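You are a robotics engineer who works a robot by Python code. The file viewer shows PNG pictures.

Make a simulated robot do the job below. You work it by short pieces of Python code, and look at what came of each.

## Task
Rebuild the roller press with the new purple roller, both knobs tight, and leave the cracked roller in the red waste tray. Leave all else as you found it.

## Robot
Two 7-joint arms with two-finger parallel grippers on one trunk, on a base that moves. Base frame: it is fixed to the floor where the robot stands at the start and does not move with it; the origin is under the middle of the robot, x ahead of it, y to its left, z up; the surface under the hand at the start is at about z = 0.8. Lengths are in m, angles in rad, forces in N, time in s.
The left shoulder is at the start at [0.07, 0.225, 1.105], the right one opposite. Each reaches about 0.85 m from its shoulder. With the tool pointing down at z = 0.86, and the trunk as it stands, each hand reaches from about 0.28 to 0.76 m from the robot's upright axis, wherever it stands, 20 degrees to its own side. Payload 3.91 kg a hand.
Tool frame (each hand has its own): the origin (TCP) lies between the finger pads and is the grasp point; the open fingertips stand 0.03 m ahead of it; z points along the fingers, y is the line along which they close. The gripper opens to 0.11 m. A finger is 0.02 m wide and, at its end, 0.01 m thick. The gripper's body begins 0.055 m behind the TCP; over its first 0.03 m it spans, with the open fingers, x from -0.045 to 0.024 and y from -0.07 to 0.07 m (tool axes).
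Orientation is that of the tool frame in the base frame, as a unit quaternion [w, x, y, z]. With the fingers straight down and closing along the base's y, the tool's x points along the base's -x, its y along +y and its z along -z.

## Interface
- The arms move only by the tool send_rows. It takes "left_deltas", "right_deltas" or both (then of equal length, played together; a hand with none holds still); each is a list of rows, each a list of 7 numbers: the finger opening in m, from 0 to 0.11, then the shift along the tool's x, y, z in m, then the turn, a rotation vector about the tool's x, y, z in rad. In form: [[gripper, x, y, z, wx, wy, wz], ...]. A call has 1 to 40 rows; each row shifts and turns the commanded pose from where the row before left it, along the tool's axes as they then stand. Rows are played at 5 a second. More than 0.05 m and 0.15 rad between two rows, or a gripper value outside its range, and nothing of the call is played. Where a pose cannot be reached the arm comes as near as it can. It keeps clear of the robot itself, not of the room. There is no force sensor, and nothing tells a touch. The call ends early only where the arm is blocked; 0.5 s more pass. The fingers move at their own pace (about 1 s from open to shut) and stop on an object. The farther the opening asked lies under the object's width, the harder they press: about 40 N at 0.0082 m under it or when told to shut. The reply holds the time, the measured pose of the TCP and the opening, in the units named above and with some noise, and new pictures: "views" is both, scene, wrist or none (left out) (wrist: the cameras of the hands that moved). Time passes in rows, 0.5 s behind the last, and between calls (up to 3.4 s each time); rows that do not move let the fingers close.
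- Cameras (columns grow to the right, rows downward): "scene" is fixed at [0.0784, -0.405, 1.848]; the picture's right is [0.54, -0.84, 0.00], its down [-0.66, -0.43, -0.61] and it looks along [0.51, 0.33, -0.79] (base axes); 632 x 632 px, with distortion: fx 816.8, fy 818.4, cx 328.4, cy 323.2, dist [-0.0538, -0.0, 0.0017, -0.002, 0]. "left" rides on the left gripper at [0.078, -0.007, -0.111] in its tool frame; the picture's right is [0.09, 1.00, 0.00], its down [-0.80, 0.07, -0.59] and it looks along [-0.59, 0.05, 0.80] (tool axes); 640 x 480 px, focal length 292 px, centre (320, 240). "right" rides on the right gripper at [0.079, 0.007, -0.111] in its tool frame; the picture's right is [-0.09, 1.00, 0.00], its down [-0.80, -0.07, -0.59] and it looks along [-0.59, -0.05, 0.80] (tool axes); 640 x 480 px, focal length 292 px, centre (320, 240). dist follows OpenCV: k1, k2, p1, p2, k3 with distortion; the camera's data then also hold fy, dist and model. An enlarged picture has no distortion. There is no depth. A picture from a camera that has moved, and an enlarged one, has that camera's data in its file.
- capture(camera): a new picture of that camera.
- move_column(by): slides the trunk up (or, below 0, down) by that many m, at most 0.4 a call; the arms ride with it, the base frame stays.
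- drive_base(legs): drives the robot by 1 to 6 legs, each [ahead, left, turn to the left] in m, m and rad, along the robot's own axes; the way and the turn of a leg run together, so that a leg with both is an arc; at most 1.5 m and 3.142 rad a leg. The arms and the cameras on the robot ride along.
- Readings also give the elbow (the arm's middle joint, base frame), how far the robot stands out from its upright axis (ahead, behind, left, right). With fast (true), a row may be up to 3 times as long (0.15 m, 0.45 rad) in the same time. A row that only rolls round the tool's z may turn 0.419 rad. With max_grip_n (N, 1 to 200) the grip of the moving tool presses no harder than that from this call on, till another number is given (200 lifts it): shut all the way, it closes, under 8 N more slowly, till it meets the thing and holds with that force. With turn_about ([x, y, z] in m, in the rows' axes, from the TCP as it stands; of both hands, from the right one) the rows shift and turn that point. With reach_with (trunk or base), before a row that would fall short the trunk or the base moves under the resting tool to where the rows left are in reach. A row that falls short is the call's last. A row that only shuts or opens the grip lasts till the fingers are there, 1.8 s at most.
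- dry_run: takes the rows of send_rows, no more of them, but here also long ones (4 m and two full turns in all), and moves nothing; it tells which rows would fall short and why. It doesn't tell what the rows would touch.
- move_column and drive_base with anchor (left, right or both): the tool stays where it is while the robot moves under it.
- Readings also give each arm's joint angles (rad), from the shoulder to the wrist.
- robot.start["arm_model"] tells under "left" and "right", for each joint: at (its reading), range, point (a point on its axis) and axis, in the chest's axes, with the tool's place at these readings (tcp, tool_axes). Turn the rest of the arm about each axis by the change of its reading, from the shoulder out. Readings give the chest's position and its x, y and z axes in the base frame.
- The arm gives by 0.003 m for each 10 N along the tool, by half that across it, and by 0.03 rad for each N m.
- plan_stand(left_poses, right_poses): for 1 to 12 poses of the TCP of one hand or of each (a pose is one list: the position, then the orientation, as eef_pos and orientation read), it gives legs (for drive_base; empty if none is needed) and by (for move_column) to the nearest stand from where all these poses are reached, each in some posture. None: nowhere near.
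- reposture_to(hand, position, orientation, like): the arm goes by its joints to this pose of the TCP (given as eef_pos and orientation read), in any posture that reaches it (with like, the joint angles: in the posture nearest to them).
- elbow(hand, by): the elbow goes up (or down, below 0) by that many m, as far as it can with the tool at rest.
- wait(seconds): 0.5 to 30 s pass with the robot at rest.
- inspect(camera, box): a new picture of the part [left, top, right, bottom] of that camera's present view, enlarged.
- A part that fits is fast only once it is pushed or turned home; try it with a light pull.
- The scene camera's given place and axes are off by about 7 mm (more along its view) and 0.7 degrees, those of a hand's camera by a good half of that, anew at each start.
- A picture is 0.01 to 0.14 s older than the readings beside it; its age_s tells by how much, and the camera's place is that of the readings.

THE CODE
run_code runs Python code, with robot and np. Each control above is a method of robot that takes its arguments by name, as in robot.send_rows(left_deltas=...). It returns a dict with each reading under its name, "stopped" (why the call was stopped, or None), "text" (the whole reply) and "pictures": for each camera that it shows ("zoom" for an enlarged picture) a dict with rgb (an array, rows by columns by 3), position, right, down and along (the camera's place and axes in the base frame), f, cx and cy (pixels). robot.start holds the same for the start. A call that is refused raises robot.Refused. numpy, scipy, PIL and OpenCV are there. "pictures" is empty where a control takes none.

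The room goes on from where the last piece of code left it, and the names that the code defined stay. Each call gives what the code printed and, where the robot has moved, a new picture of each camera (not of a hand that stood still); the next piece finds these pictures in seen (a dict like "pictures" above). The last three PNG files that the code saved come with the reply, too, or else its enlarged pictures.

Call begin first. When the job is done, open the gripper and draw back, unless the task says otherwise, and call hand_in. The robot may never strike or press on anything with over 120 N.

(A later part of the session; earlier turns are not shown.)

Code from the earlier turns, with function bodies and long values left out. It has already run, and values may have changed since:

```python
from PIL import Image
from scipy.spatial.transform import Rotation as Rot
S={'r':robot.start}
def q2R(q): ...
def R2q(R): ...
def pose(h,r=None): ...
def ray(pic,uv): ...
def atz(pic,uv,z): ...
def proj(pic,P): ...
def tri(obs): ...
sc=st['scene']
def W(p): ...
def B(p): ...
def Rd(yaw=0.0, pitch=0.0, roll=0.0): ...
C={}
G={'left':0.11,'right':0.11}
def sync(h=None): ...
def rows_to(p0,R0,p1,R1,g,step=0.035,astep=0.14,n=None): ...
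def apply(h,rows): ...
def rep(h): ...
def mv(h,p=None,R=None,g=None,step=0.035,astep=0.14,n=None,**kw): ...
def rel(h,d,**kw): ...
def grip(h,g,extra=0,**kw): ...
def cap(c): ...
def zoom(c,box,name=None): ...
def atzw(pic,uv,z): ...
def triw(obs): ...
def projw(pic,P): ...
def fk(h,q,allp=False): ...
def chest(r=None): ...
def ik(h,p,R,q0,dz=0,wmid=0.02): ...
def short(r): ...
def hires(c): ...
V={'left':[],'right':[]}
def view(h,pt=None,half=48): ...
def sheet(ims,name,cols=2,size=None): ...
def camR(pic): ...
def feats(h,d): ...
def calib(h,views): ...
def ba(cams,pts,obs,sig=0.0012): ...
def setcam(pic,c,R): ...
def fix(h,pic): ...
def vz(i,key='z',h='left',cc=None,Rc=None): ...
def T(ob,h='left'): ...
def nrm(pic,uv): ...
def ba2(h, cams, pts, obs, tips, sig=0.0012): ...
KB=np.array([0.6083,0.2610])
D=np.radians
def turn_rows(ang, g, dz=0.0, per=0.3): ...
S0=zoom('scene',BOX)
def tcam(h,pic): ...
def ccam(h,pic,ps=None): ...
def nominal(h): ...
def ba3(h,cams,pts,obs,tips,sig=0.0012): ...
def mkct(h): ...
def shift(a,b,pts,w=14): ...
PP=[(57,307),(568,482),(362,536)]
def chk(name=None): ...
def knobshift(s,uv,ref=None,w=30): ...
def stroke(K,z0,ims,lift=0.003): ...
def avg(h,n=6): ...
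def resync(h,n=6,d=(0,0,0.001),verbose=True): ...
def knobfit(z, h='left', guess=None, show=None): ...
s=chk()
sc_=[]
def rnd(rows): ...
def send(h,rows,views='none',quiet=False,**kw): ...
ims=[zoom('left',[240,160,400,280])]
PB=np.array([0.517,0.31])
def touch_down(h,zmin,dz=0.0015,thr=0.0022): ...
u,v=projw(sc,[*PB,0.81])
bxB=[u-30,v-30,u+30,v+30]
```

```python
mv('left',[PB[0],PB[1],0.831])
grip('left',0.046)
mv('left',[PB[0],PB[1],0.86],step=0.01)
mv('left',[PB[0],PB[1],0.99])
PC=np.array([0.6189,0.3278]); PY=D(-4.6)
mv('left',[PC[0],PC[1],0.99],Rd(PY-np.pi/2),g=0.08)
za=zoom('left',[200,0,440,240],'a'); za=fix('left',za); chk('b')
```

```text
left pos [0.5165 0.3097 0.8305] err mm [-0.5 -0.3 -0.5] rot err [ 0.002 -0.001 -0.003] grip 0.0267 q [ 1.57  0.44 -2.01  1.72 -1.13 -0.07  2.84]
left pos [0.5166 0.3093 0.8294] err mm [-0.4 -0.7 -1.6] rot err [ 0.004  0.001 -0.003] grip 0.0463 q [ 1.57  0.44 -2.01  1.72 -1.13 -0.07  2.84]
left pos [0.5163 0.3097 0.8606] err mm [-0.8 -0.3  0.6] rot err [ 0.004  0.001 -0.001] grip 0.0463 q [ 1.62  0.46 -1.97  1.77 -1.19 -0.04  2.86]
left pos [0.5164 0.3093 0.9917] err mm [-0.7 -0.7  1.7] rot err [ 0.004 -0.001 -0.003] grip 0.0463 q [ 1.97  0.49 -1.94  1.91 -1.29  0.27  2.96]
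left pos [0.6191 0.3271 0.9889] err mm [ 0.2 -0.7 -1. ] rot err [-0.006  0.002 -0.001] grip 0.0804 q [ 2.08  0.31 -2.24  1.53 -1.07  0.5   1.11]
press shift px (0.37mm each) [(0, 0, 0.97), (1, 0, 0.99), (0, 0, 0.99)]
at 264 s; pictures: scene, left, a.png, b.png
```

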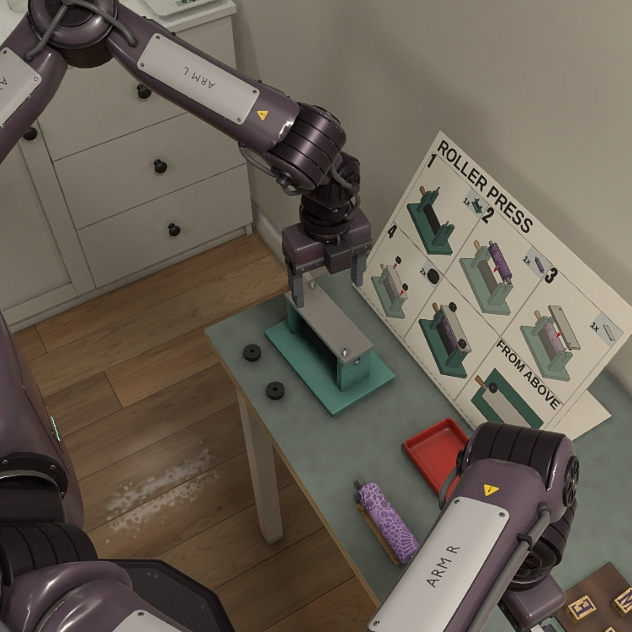

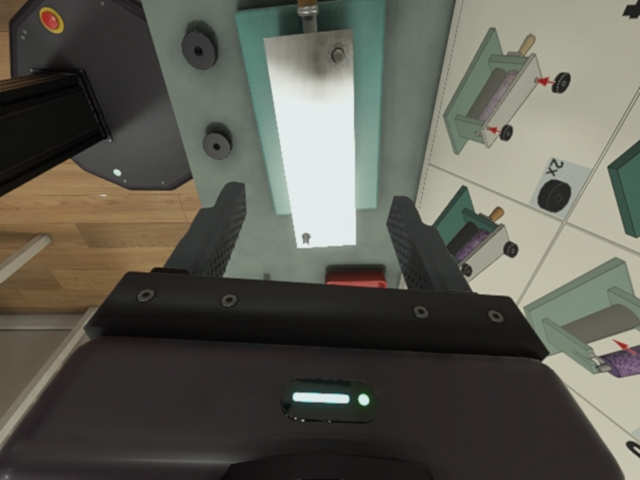

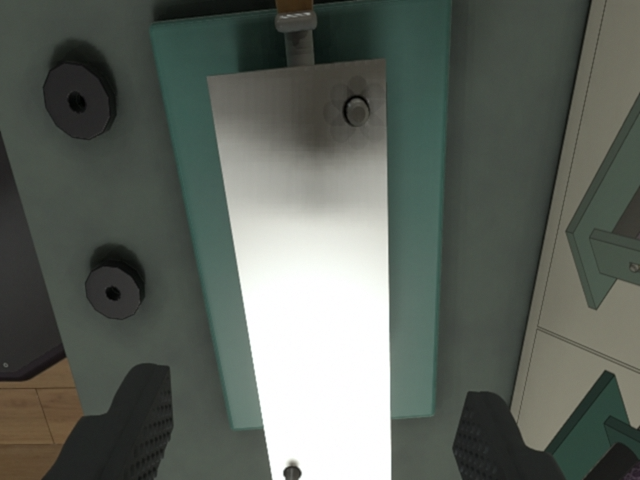

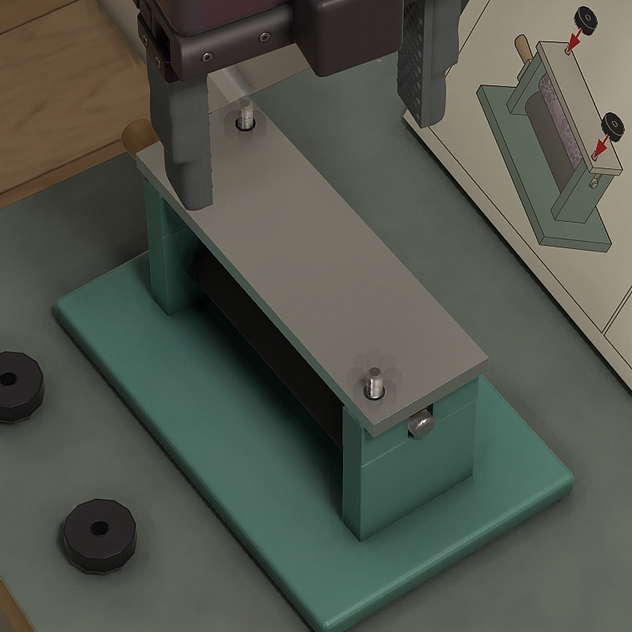

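```python
zb=fix('left',zoom('left',[270,205,390,265]))
Image.fromarray(zb['rgb']).save('b.png')
c1=atzw(za,(207,76),0.9004); c2=atzw(za,(385.5,58.5),0.9004); print(c1,c2,np.linalg.norm(c1-c2))
e1=atzw(za,(270,479),0.9004); e2=atzw(za,(391,479),0.9004)
for a,b in((c1,e1),(c2,e2)): d=a-b; print(np.degrees(np.arctan2(-d[0],d[1])), a+d*(PC[1]-a[1])/d[1])
mv('left',[PC[0],PC[1],0.912],step=0.015)
zoom('left',[160,0,480,280],'a'); chk('c')
```

```text
[0.5854 0.4026 0.9004] [0.6366 0.4073 0.9004] 0.05144141987842275
4.967581511602795 [0.5919 0.3278 0.9004]
5.47349339258136 [0.6443 0.3278 0.9004]
left pos [0.6181 0.3275 0.9122] err mm [-0.8 -0.3  0.2] rot err [-0.004  0.     0.003] grip 0.0804 q [ 1.88  0.3  -2.22  1.46 -1.04  0.34  1.08]
press shift px (0.37mm each) [(1, 0, 0.97), (1, 0, 0.99), (0, 0, 0.99)]
at 266 s; pictures: scene, left, b.png, a.png, c.png
```

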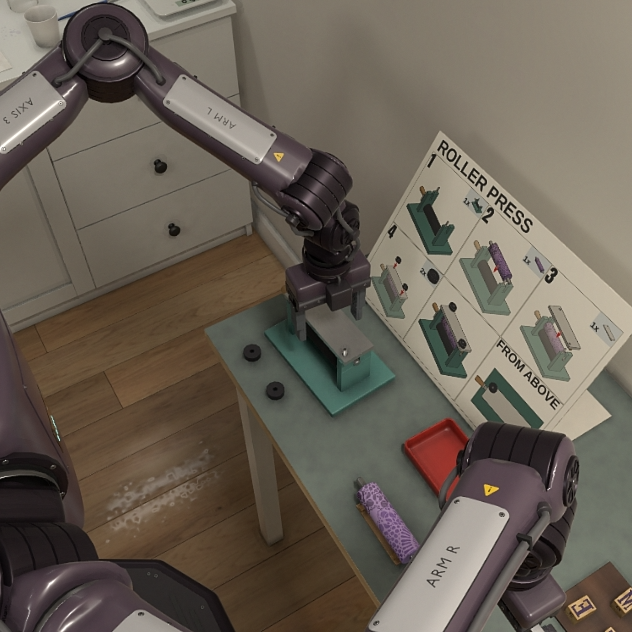

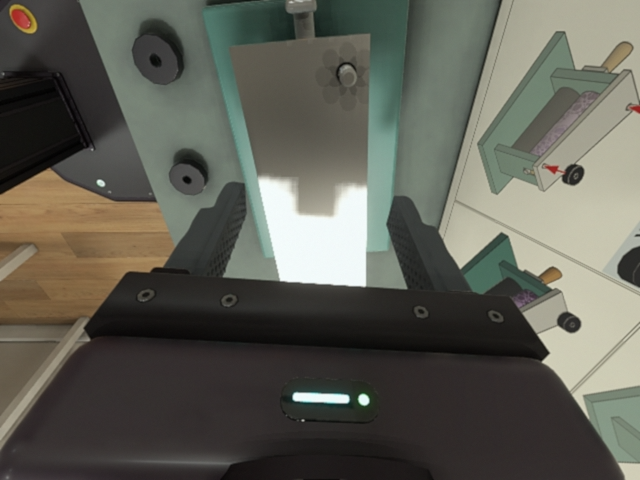

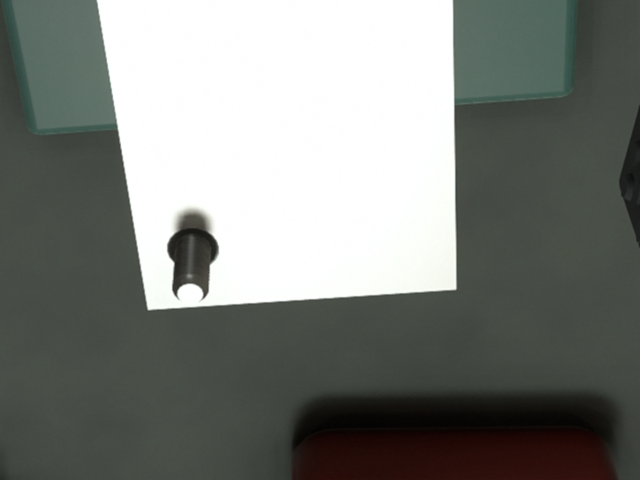

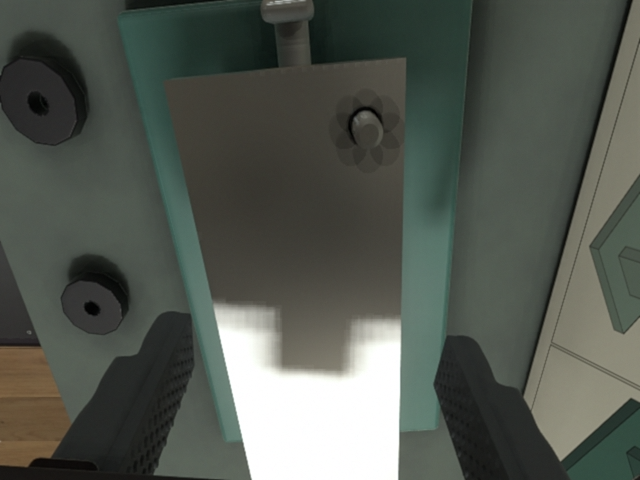

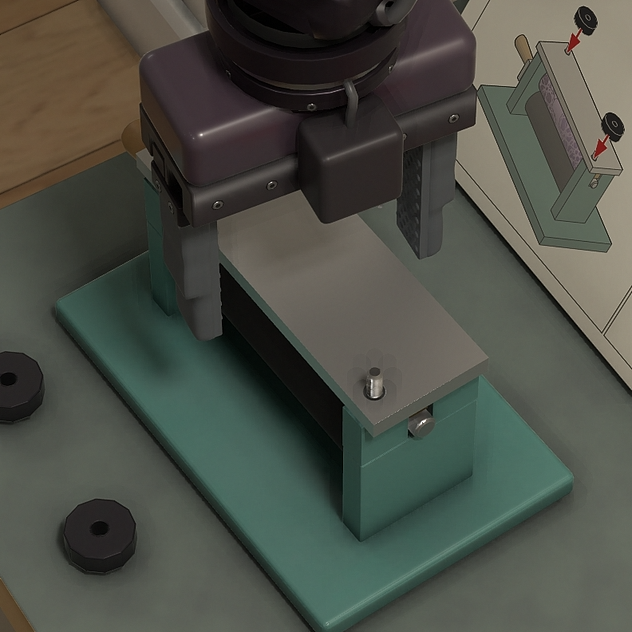

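```python
print(atzw(zb,(147.5,309.5),0.9004),atzw(zb,(456.5,289.5),0.9004))
PY=D(5.2)
mv('left',[0.6185,0.3278,0.912],Rd(PY-np.pi/2))
zp=zoom('left',[160,0,480,280],'a')
```

```text
[0.6    0.2482 0.9004] [0.6514 0.253  0.9004]
left pos [0.6179 0.328  0.9125] err mm [-0.5  0.2  0.5] rot err [-0.001  0.003  0.003] grip 0.0804 q [ 1.85  0.32 -2.18  1.46 -1.08  0.32  1.23]
at 267 s; pictures: scene, left, a.png
```

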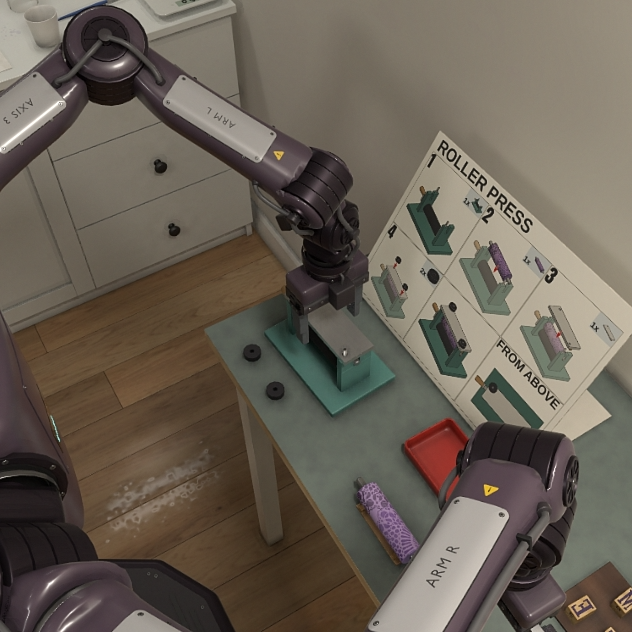

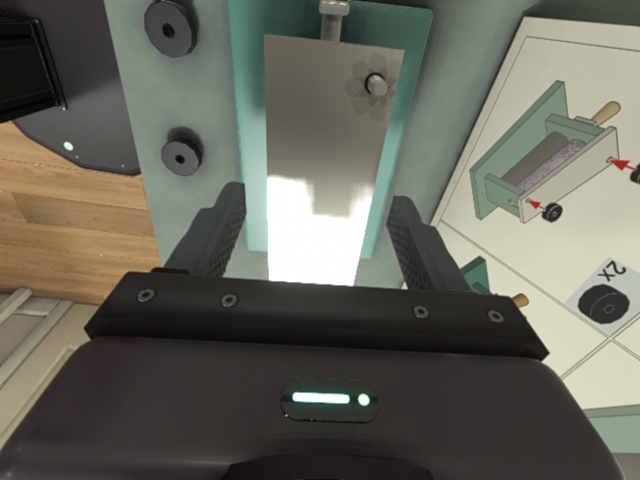

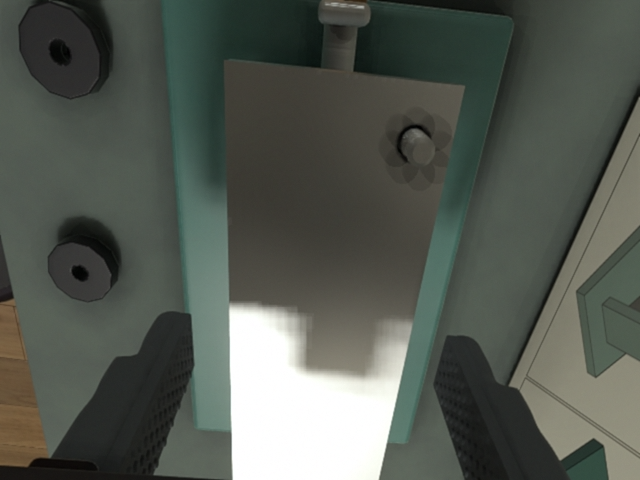

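```python
zt=tcam('left',zp)
P=[atz(zt,uv,0.0116) for uv in [(224.5,60),(464.5,86),(232,478),(380,478)]]; print(np.array(P))
mid0=(P[0]+P[1])/2; mid1=(P[2]+P[3])/2; print(mid0,mid1,np.degrees(np.arctan2(mid0[1]-mid1[1],mid0[0]-mid1[0])))
```

```text
[[ 0.076  -0.0262  0.0116]
 [ 0.0762  0.0241  0.0116]
 [-0.0432 -0.026   0.0116]
 [-0.0384  0.0251  0.0116]]
[ 0.0761 -0.0011  0.0116] [-0.0408 -0.0004  0.0116] -0.3155447303190946
at 267 s; pictures: none, as the robot has not moved
```

```python
send('left',[[0.08,0,-0.0007,0,0,0,0]])
grip('left',0.0,extra=1)
PLATE=(C['left'][0].copy(),C['left'][1].copy()); PLATEm=pose('left')
ref_seat=zoom('left',[160,0,480,280]); ref_seat_hole=zoom('left',[335,55,415,115]); s_seat=chk()
refs={}
for dz in (0.004,0.004,0.006,0.006):
    rel('left',[0,0,dz],step=0.002); k=round(B(C['left'][0])[2]-0.912,3)
    refs[k]=(zoom('left',[335,45,415,105]),zoom('scene',[320,320,380,380]),zoom('left',[160,0,480,280]))
sheet([v[0] for v in refs.values()],'a'); sheet([v[1] for v in refs.values()],'b'); chk('c')
```

```text
left pos [0.6173 0.3278 0.9115] err mm [-0.5  0.  -0.5] rot err [-0.002  0.001  0.001] grip 0.0804 q [ 1.86  0.32 -2.18  1.46 -1.08  0.32  1.23]
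left pos [0.6169 0.3276 0.9118] err mm [-0.9 -0.2 -0.2] rot err [-0.001  0.003  0.001] grip 0.0514 q [ 1.86  0.32 -2.18  1.46 -1.08  0.32  1.23]
press shift px (0.37mm each) [(1, 0, 0.97), (1, 0, 0.99), (0, 0, 0.99)]
left pos [0.6182 0.3266 0.9159] err mm [ 0.5 -1.2 -0.1] rot err [ 0.002  0.003 -0.001] grip 0.0514 q [ 1.86  0.32 -2.18  1.46 -1.09  0.32  1.23]
left pos [0.6176 0.3273 0.9199] err mm [-0.1 -0.5 -0.1] rot err [0.002 0.003 0.003] grip 0.0514 q [ 1.87  0.32 -2.17  1.46 -1.09  0.33  1.23]
left pos [0.6179 0.3273 0.9257] err mm [ 0.1 -0.5 -0.3] rot err [0.002 0.003 0.003] grip 0.0514 q [ 1.88  0.32 -2.17  1.47 -1.1   0.34  1.23]
left pos [0.6181 0.328  0.9311] err mm [ 0.3  0.2 -0.9] rot err [0.001 0.002 0.   ] grip 0.0514 q [ 1.89  0.33 -2.16  1.48 -1.11  0.34  1.23]
press shift px (0.37mm each) [(1, 0, 0.97), (1, 0, 0.99), (0, 0, 0.99)]
at 272 s; pictures: scene, left, a.png, b.png, c.png
```

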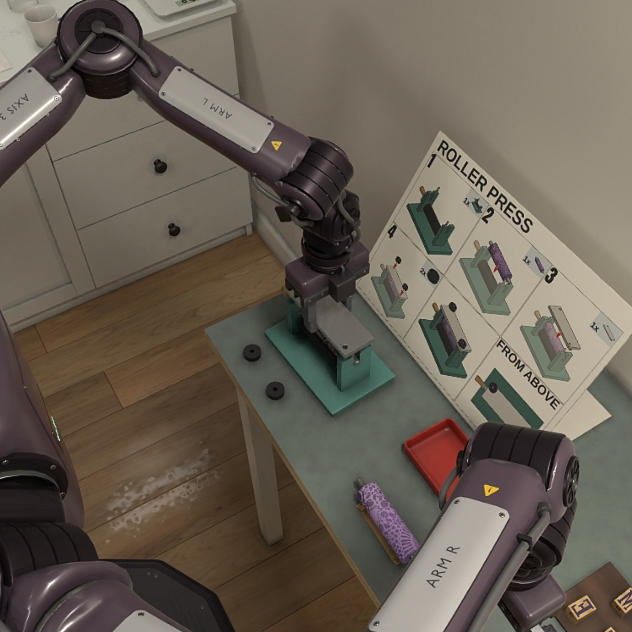

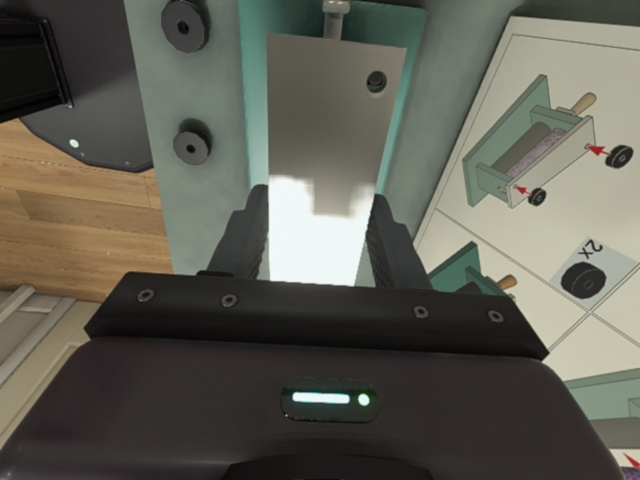

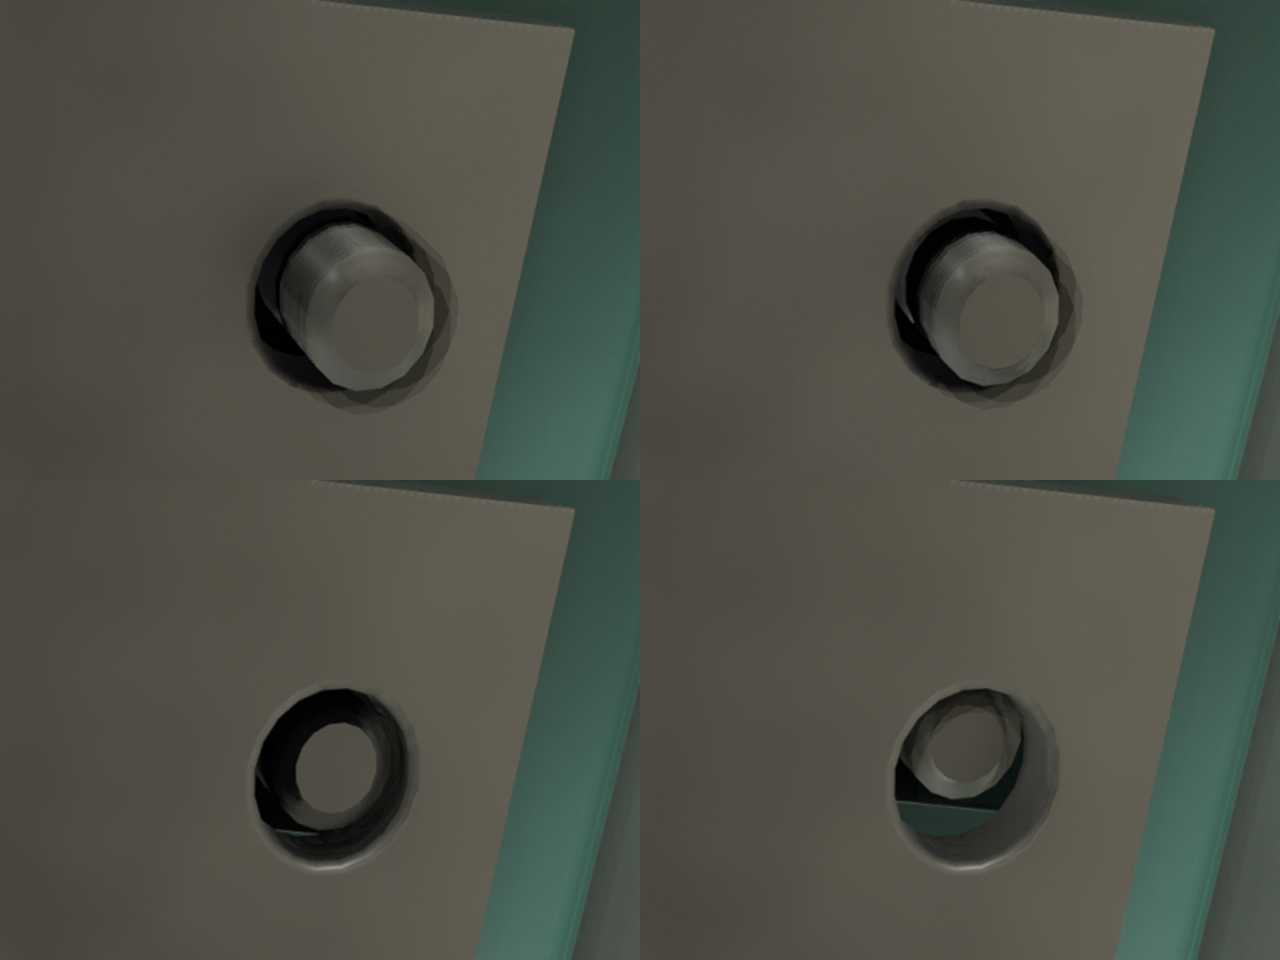

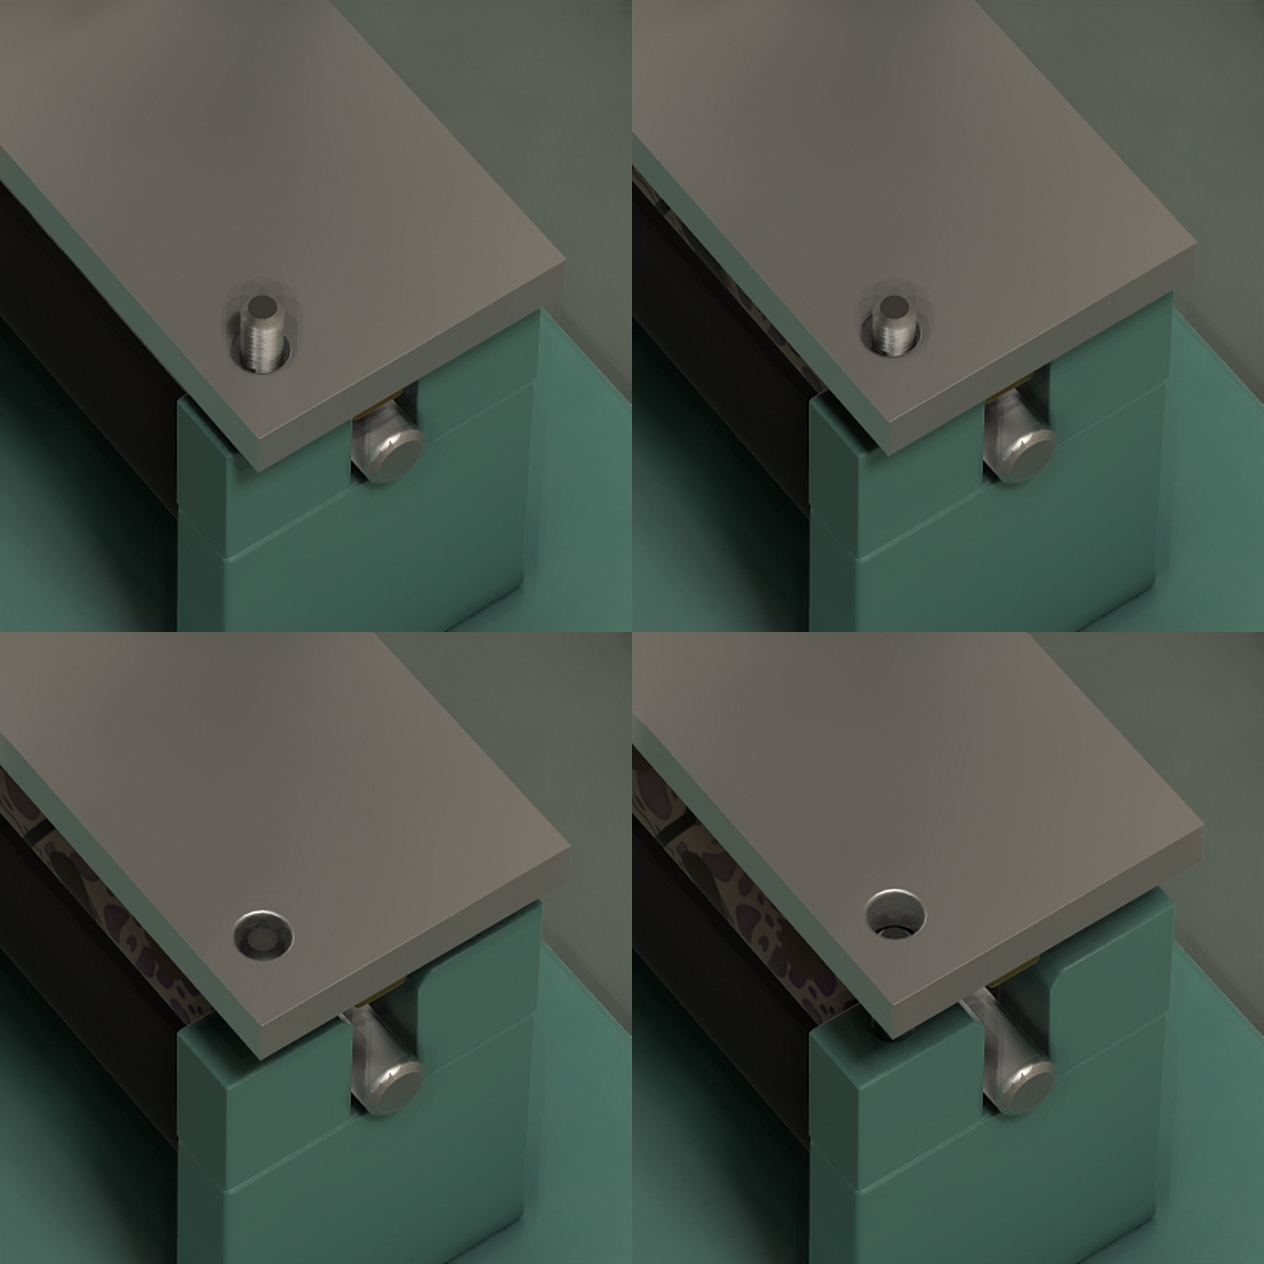

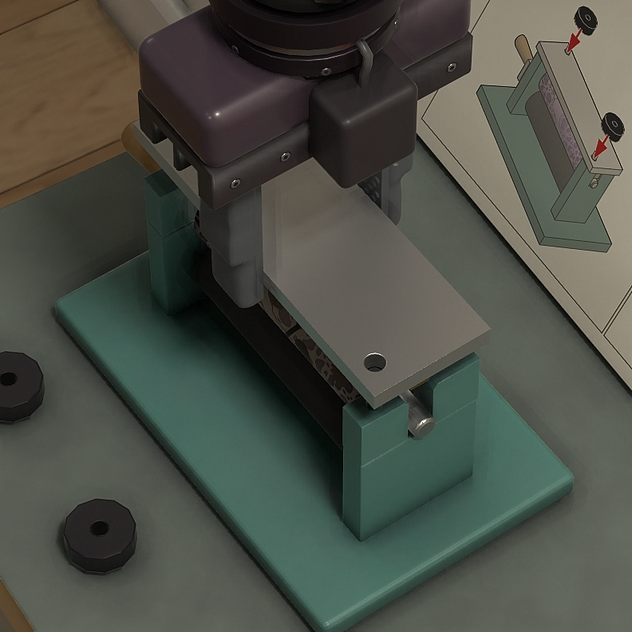

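```python
rel('left',[0,0,0.006],step=0.003); refs[0.026]=(zoom('left',[335,45,415,105]),zoom('scene',[320,320,380,380]),zoom('left',[160,0,480,280]))
mv('left',[0.618,0.328,1.0],step=0.015)
mv('left',[0.59,0.58,1.0],step=0.025)
S_open=chk('b')
RN=np.array([0.533,0.04,0.83])
for p,R in [([0.55,-0.02,1.0],Rd(0)),([0.53,0.04,0.95],Rd(0)),([0.50,0.04,0.97],Rd(0,0.4)),([0.55,0.06,0.97],Rd(np.pi/2)),([0.56,0.04,0.98],Rd(np.pi))]:
    mv('right',p,R); view('right',RN,half=75)
sheet([d['z'] for d in V['right']],'a',3)
```

```text
left pos [0.6185 0.3276 0.9373] err mm [ 0.7 -0.1 -0.7] rot err [0.002 0.003 0.003] grip 0.0514 q [ 1.9   0.33 -2.15  1.48 -1.12  0.35  1.23]
left pos [0.619  0.3286 1.0001] err mm [1.  0.6 0.1] rot err [-0.001  0.003  0.001] grip 0.0514 q [ 2.02  0.34 -2.13  1.5  -1.2   0.45  1.22]
left pos [0.5902 0.5781 0.9996] err mm [ 0.2 -1.9 -0.4] rot err [-0.001  0.003  0.001] grip 0.0514 q [ 2.2   0.9  -2.36  1.59 -1.29  0.36  0.68]
press shift px (0.37mm each) [(0, 0, 0.96), (1, 0, 0.99), (0, 0, 0.99)]
right pos [ 0.551  -0.0206  0.999 ] err mm [ 1.  -0.6 -1. ] rot err [-0.004  0.001 -0.001] grip 0.1098 q [ 2.19  0.78 -2.26  1.88 -1.23  0.33  2.57]
right pos [0.5301 0.0402 0.9479] err mm [ 0.1  0.2 -2.1] rot err [-0.004  0.001 -0.001] grip 0.1098 q [ 2.01  0.68 -2.17  1.93 -1.17  0.21  2.76]
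right pos [0.5012 0.0389 0.9689] err mm [ 1.1 -1.1 -1.1] rot err [-0.002 -0.003 -0.005] grip 0.1098 q [ 2.05  0.87 -2.13  2.33 -1.17 -0.3   2.96]
right pos [0.5516 0.0595 0.9688] err mm [ 1.6 -0.5 -1.2] rot err [-0.006  0.006  0.006] grip 0.1098 q [ 2.1   0.56 -2.22  1.86 -1.12  0.32  1.22]
right pos [0.5607 0.0386 0.9788] err mm [ 0.7 -1.4 -1.2] rot err [-0.009  0.002  0.003] grip 0.1098 q [ 2.09  0.61 -2.2   1.83 -1.17  0.32 -0.43]
at 288 s; pictures: scene, right, left, b.png, a.png
```

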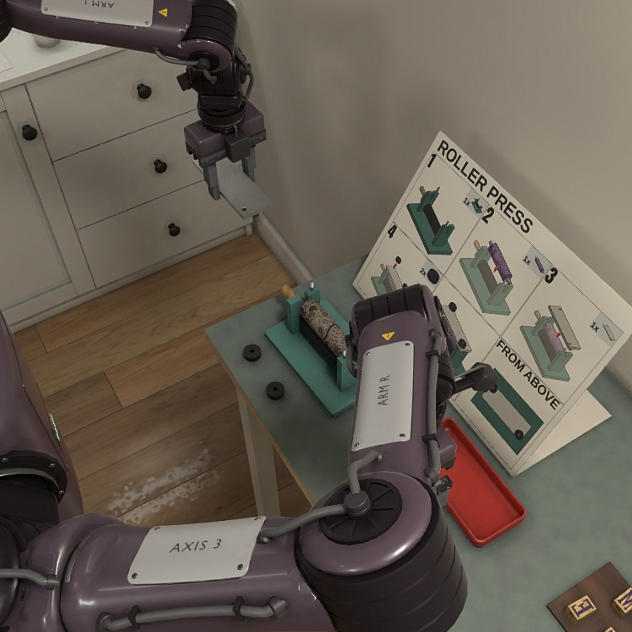

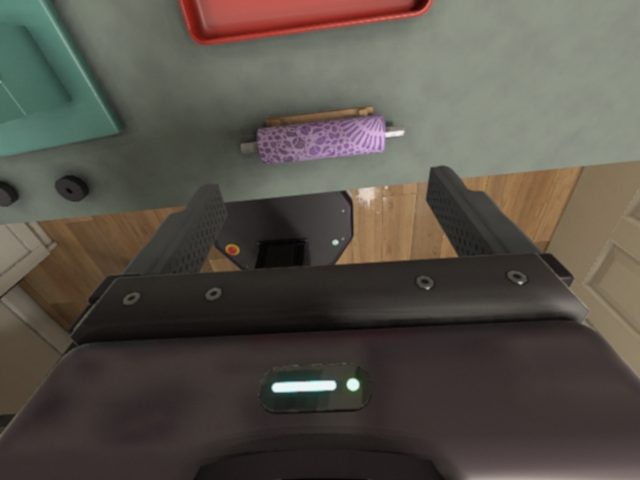

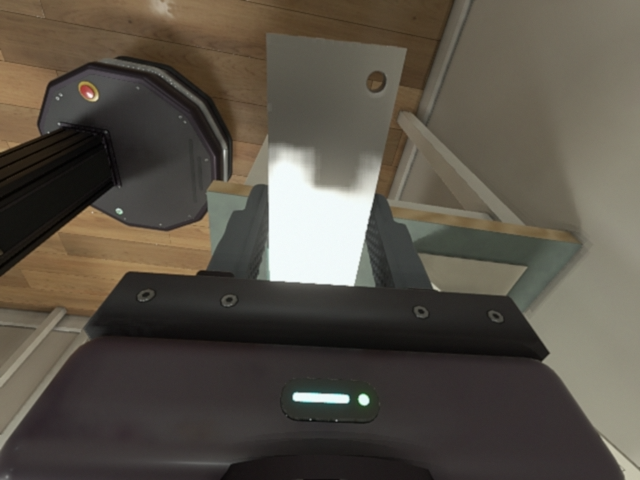

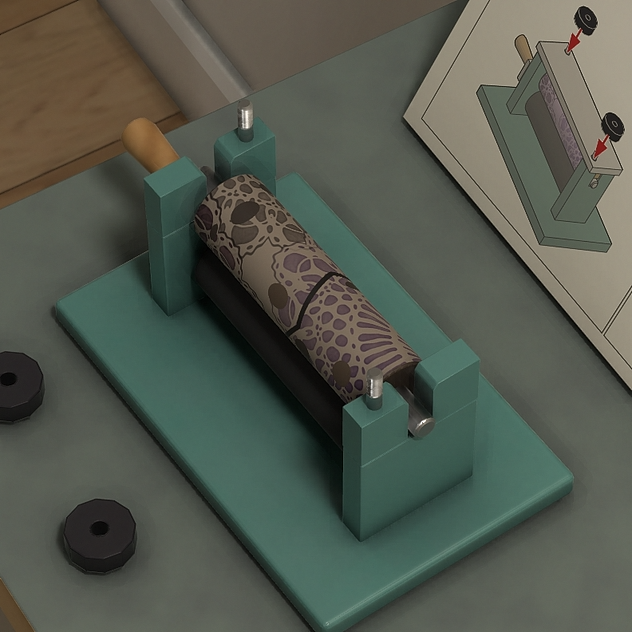

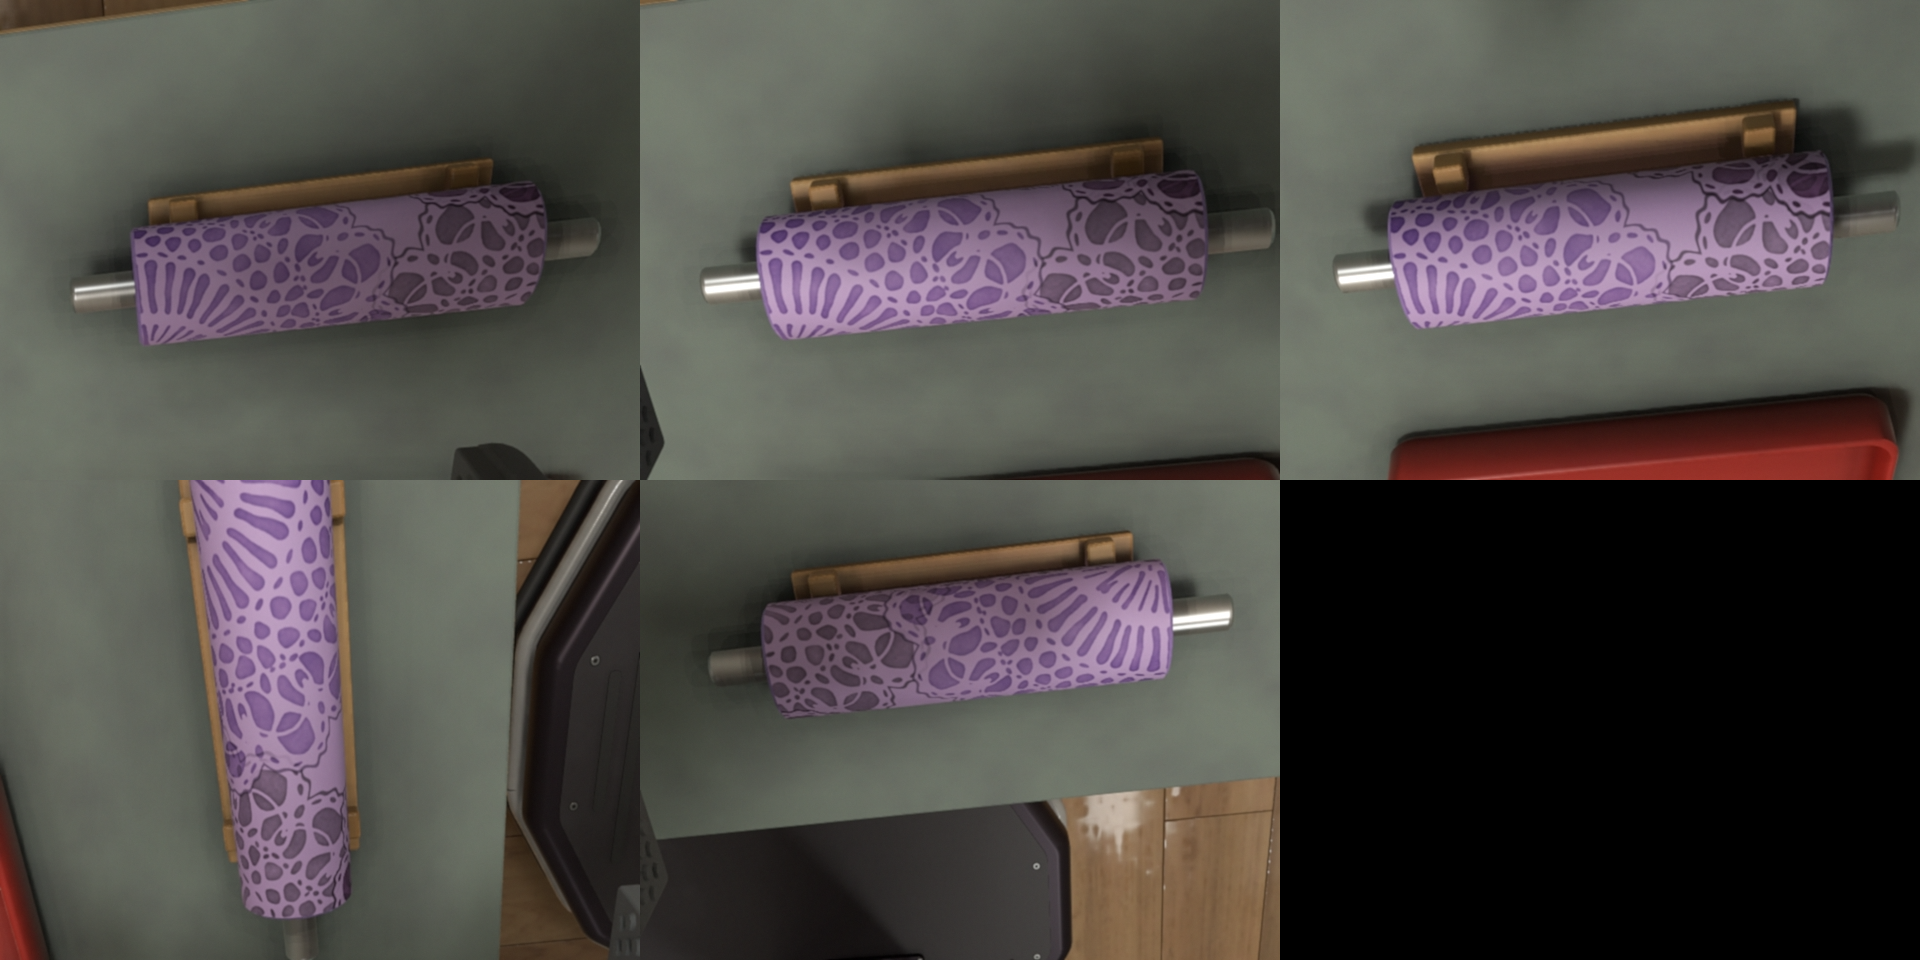

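```python
RO=np.array([0.6189,0.3278,0.875])
for p,R,pt in [([0.62,0.08,0.99],Rd(np.pi/2),[0.67,0.04,0.81]),([0.60,0.25,1.0],Rd(np.pi/2),RO),([0.619,0.328,0.99],Rd(PY+np.pi/2),RO),([0.62,0.32,1.0],Rd(PY+np.pi),RO),([0.60,0.30,1.02],Rd(0.9,0.0,0.3),RO),([0.58,0.30,1.0],Rd(0.3,0.3),RO),([0.619,0.328,0.99],Rd(PY),RO)]:
    mv('right',p,R); view('right',pt,half=90)
sheet([d['z'] for d in V['right'][5:]],'a',3)
g1=zoom('right',[160,165,260,240]); g2=zoom('right',[400,150,500,225]); sheet([g1,g2],'c')
```

```text
right pos [0.6215 0.08   0.9884] err mm [ 1.5  0.1 -1.6] rot err [-0.006  0.001  0.001] grip 0.1098 q [ 1.97  0.43 -2.07  1.5  -1.27  0.37  1.03]
Traceback (most recent call last):
  File "code41", line 4, in <module>
    mv('right',p,R); view('right',pt,half=90)
                     ~~~~^^^^^^^^^^^^^^^^^^^^
  File "code12", line 11, in view
    u,v=projw(d['full'],pt); d['z']=zoom(h,[u-half*4/3,v-half,u+half*4/3,v+half])
                                    ~~~~^^^^^^^^^^^^^^^^^^^^^^^^^^^^^^^^^^^^^^^^^
  File "code7", line 48, in zoom
    r=robot.inspect(camera=c,box=[int(b) for b in box]); p=r['pictures']['zoom']
Refused: -3 is not a number from 0 to 480
at 291 s; pictures: scene, right, 405_zoom.png, 406_zoom.png, 407_zoom.png
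```

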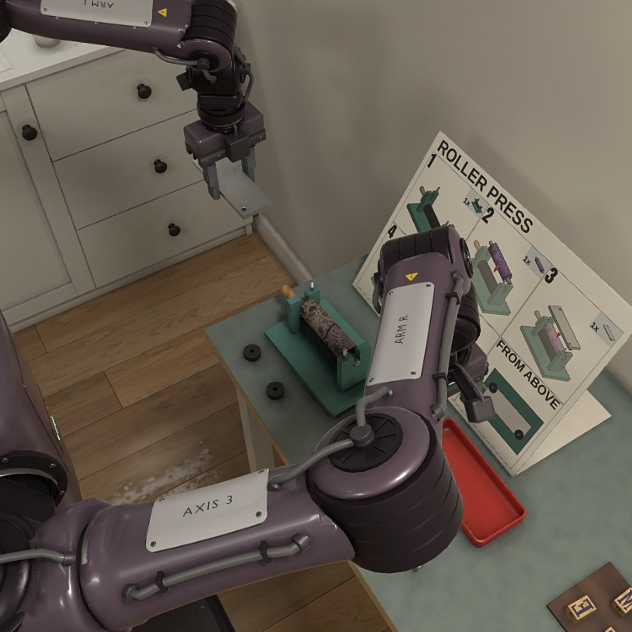

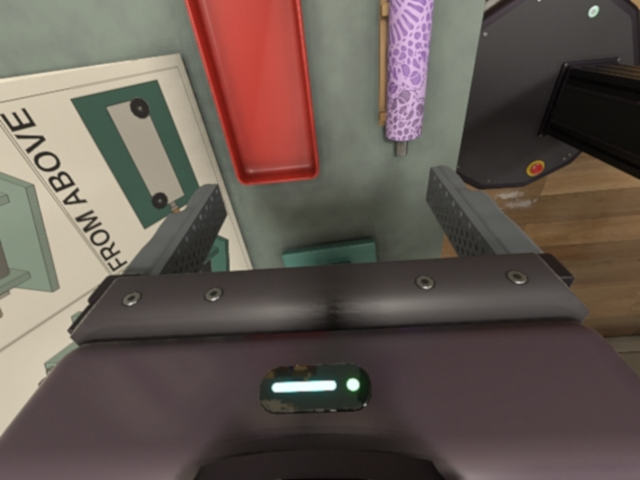

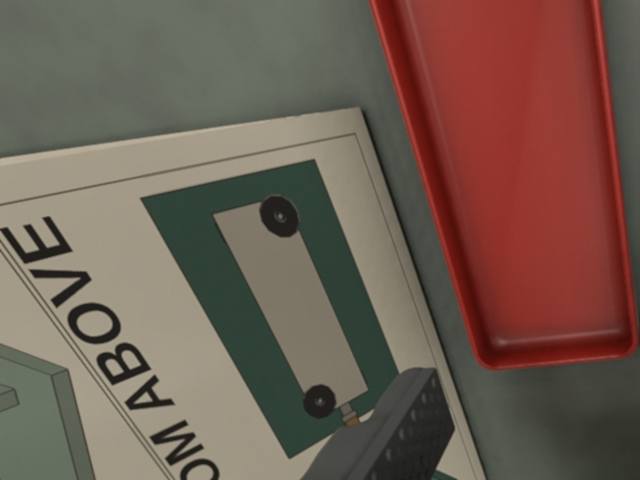

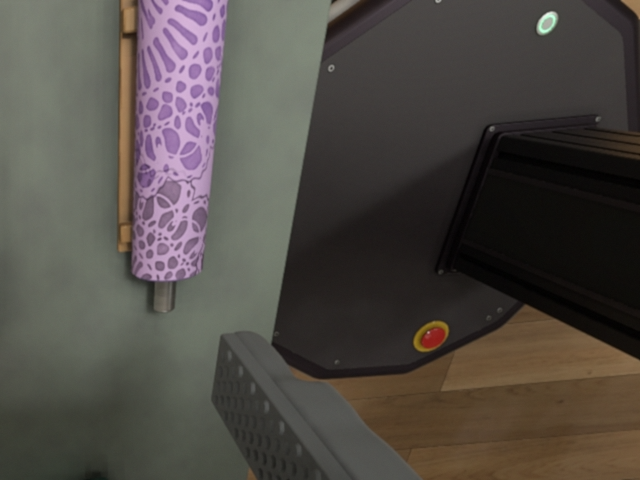

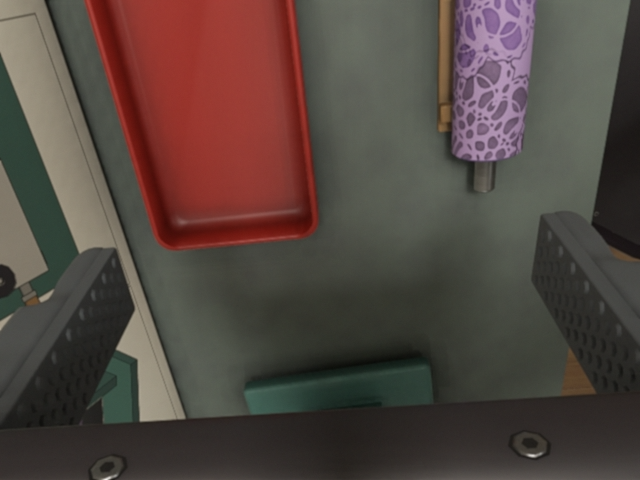

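```python
def view(h,pt=None,half=48):
    d={'full':cap(h),'tiles':hires(h),'cmd':C[h],'meas':pose(h)}
    if pt is not None:
        u,v=projw(d['full'],pt); u=np.clip(u,half*4/3,640-half*4/3); v=np.clip(v,half,480-half); d['z']=zoom(h,[u-half*4/3,v-half,u+half*4/3,v+half])
    V[h].append(d); return d
def dry(h,p,R):
    rows=rnd(rows_to(*C[h],W(p),R,G[h])); r=robot.dry_run(**{h+'_deltas':rows[:40]}); return r['text']
view('right',[0.67,0.04,0.81],90)
for p,R,pt in [([0.60,0.25,1.0],Rd(np.pi/2),RO),([0.619,0.328,0.99],Rd(PY+np.pi/2),RO),([0.62,0.32,1.0],Rd(PY+np.pi),RO),([0.619,0.328,0.99],Rd(PY+0.1),RO),([0.58,0.28,1.0],Rd(0.5,0.3),RO)]:
    t=dry('right',p,R); print(t[:300])
    if 'short' in t and 'no row' not in t.lower() and 'none' not in t.lower(): continue
    mv('right',p,R); view('right',pt,half=90)
sheet([d['z'] for d in V['right'][5:]],'a',3)
g1=zoom('right',[160,165,260,240]); g2=zoom('right',[400,150,500,225]); sheet([g1,g2],'c')
```

```text
every row is in reach
right pos [0.6004 0.2487 0.9979] err mm [ 0.4 -1.2 -2.1] rot err [-0.006  0.001  0.004] grip 0.1098 q [ 1.94  0.   -1.99  1.3  -1.27  0.46  1.28]
every row is in reach
right pos [0.6213 0.327  0.9865] err mm [ 2.3 -1.  -3.5] rot err [-0.01  -0.001  0.   ] grip 0.1098 q [ 1.87 -0.34 -2.1   0.84 -1.28  0.62  1.11]
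every row is in reach
right pos [0.6212 0.3209 0.9984] err mm [ 1.2  0.9 -1.6] rot err [-0.006  0.    -0.003] grip 0.1098 q [ 2.01 -0.33 -2.26  1.   -1.05  0.78 -0.27]
every row is in reach
right pos [0.619  0.328  0.9876] err mm [-0.1 -0.1 -2.4] rot err [-0.005  0.002  0.004] grip 0.1098 q [ 1.86 -0.33 -2.08  0.85 -1.29  0.6   2.57]
every row is in reach
right pos [0.5792 0.2795 0.9969] err mm [-0.8 -0.6 -3.2] rot err [-0.011 -0.    -0.001] grip 0.1098 q [ 1.96  0.13 -1.93  1.64 -1.09  0.1   2.61]
at 304 s; pictures: scene, right, a.png, c.png
```

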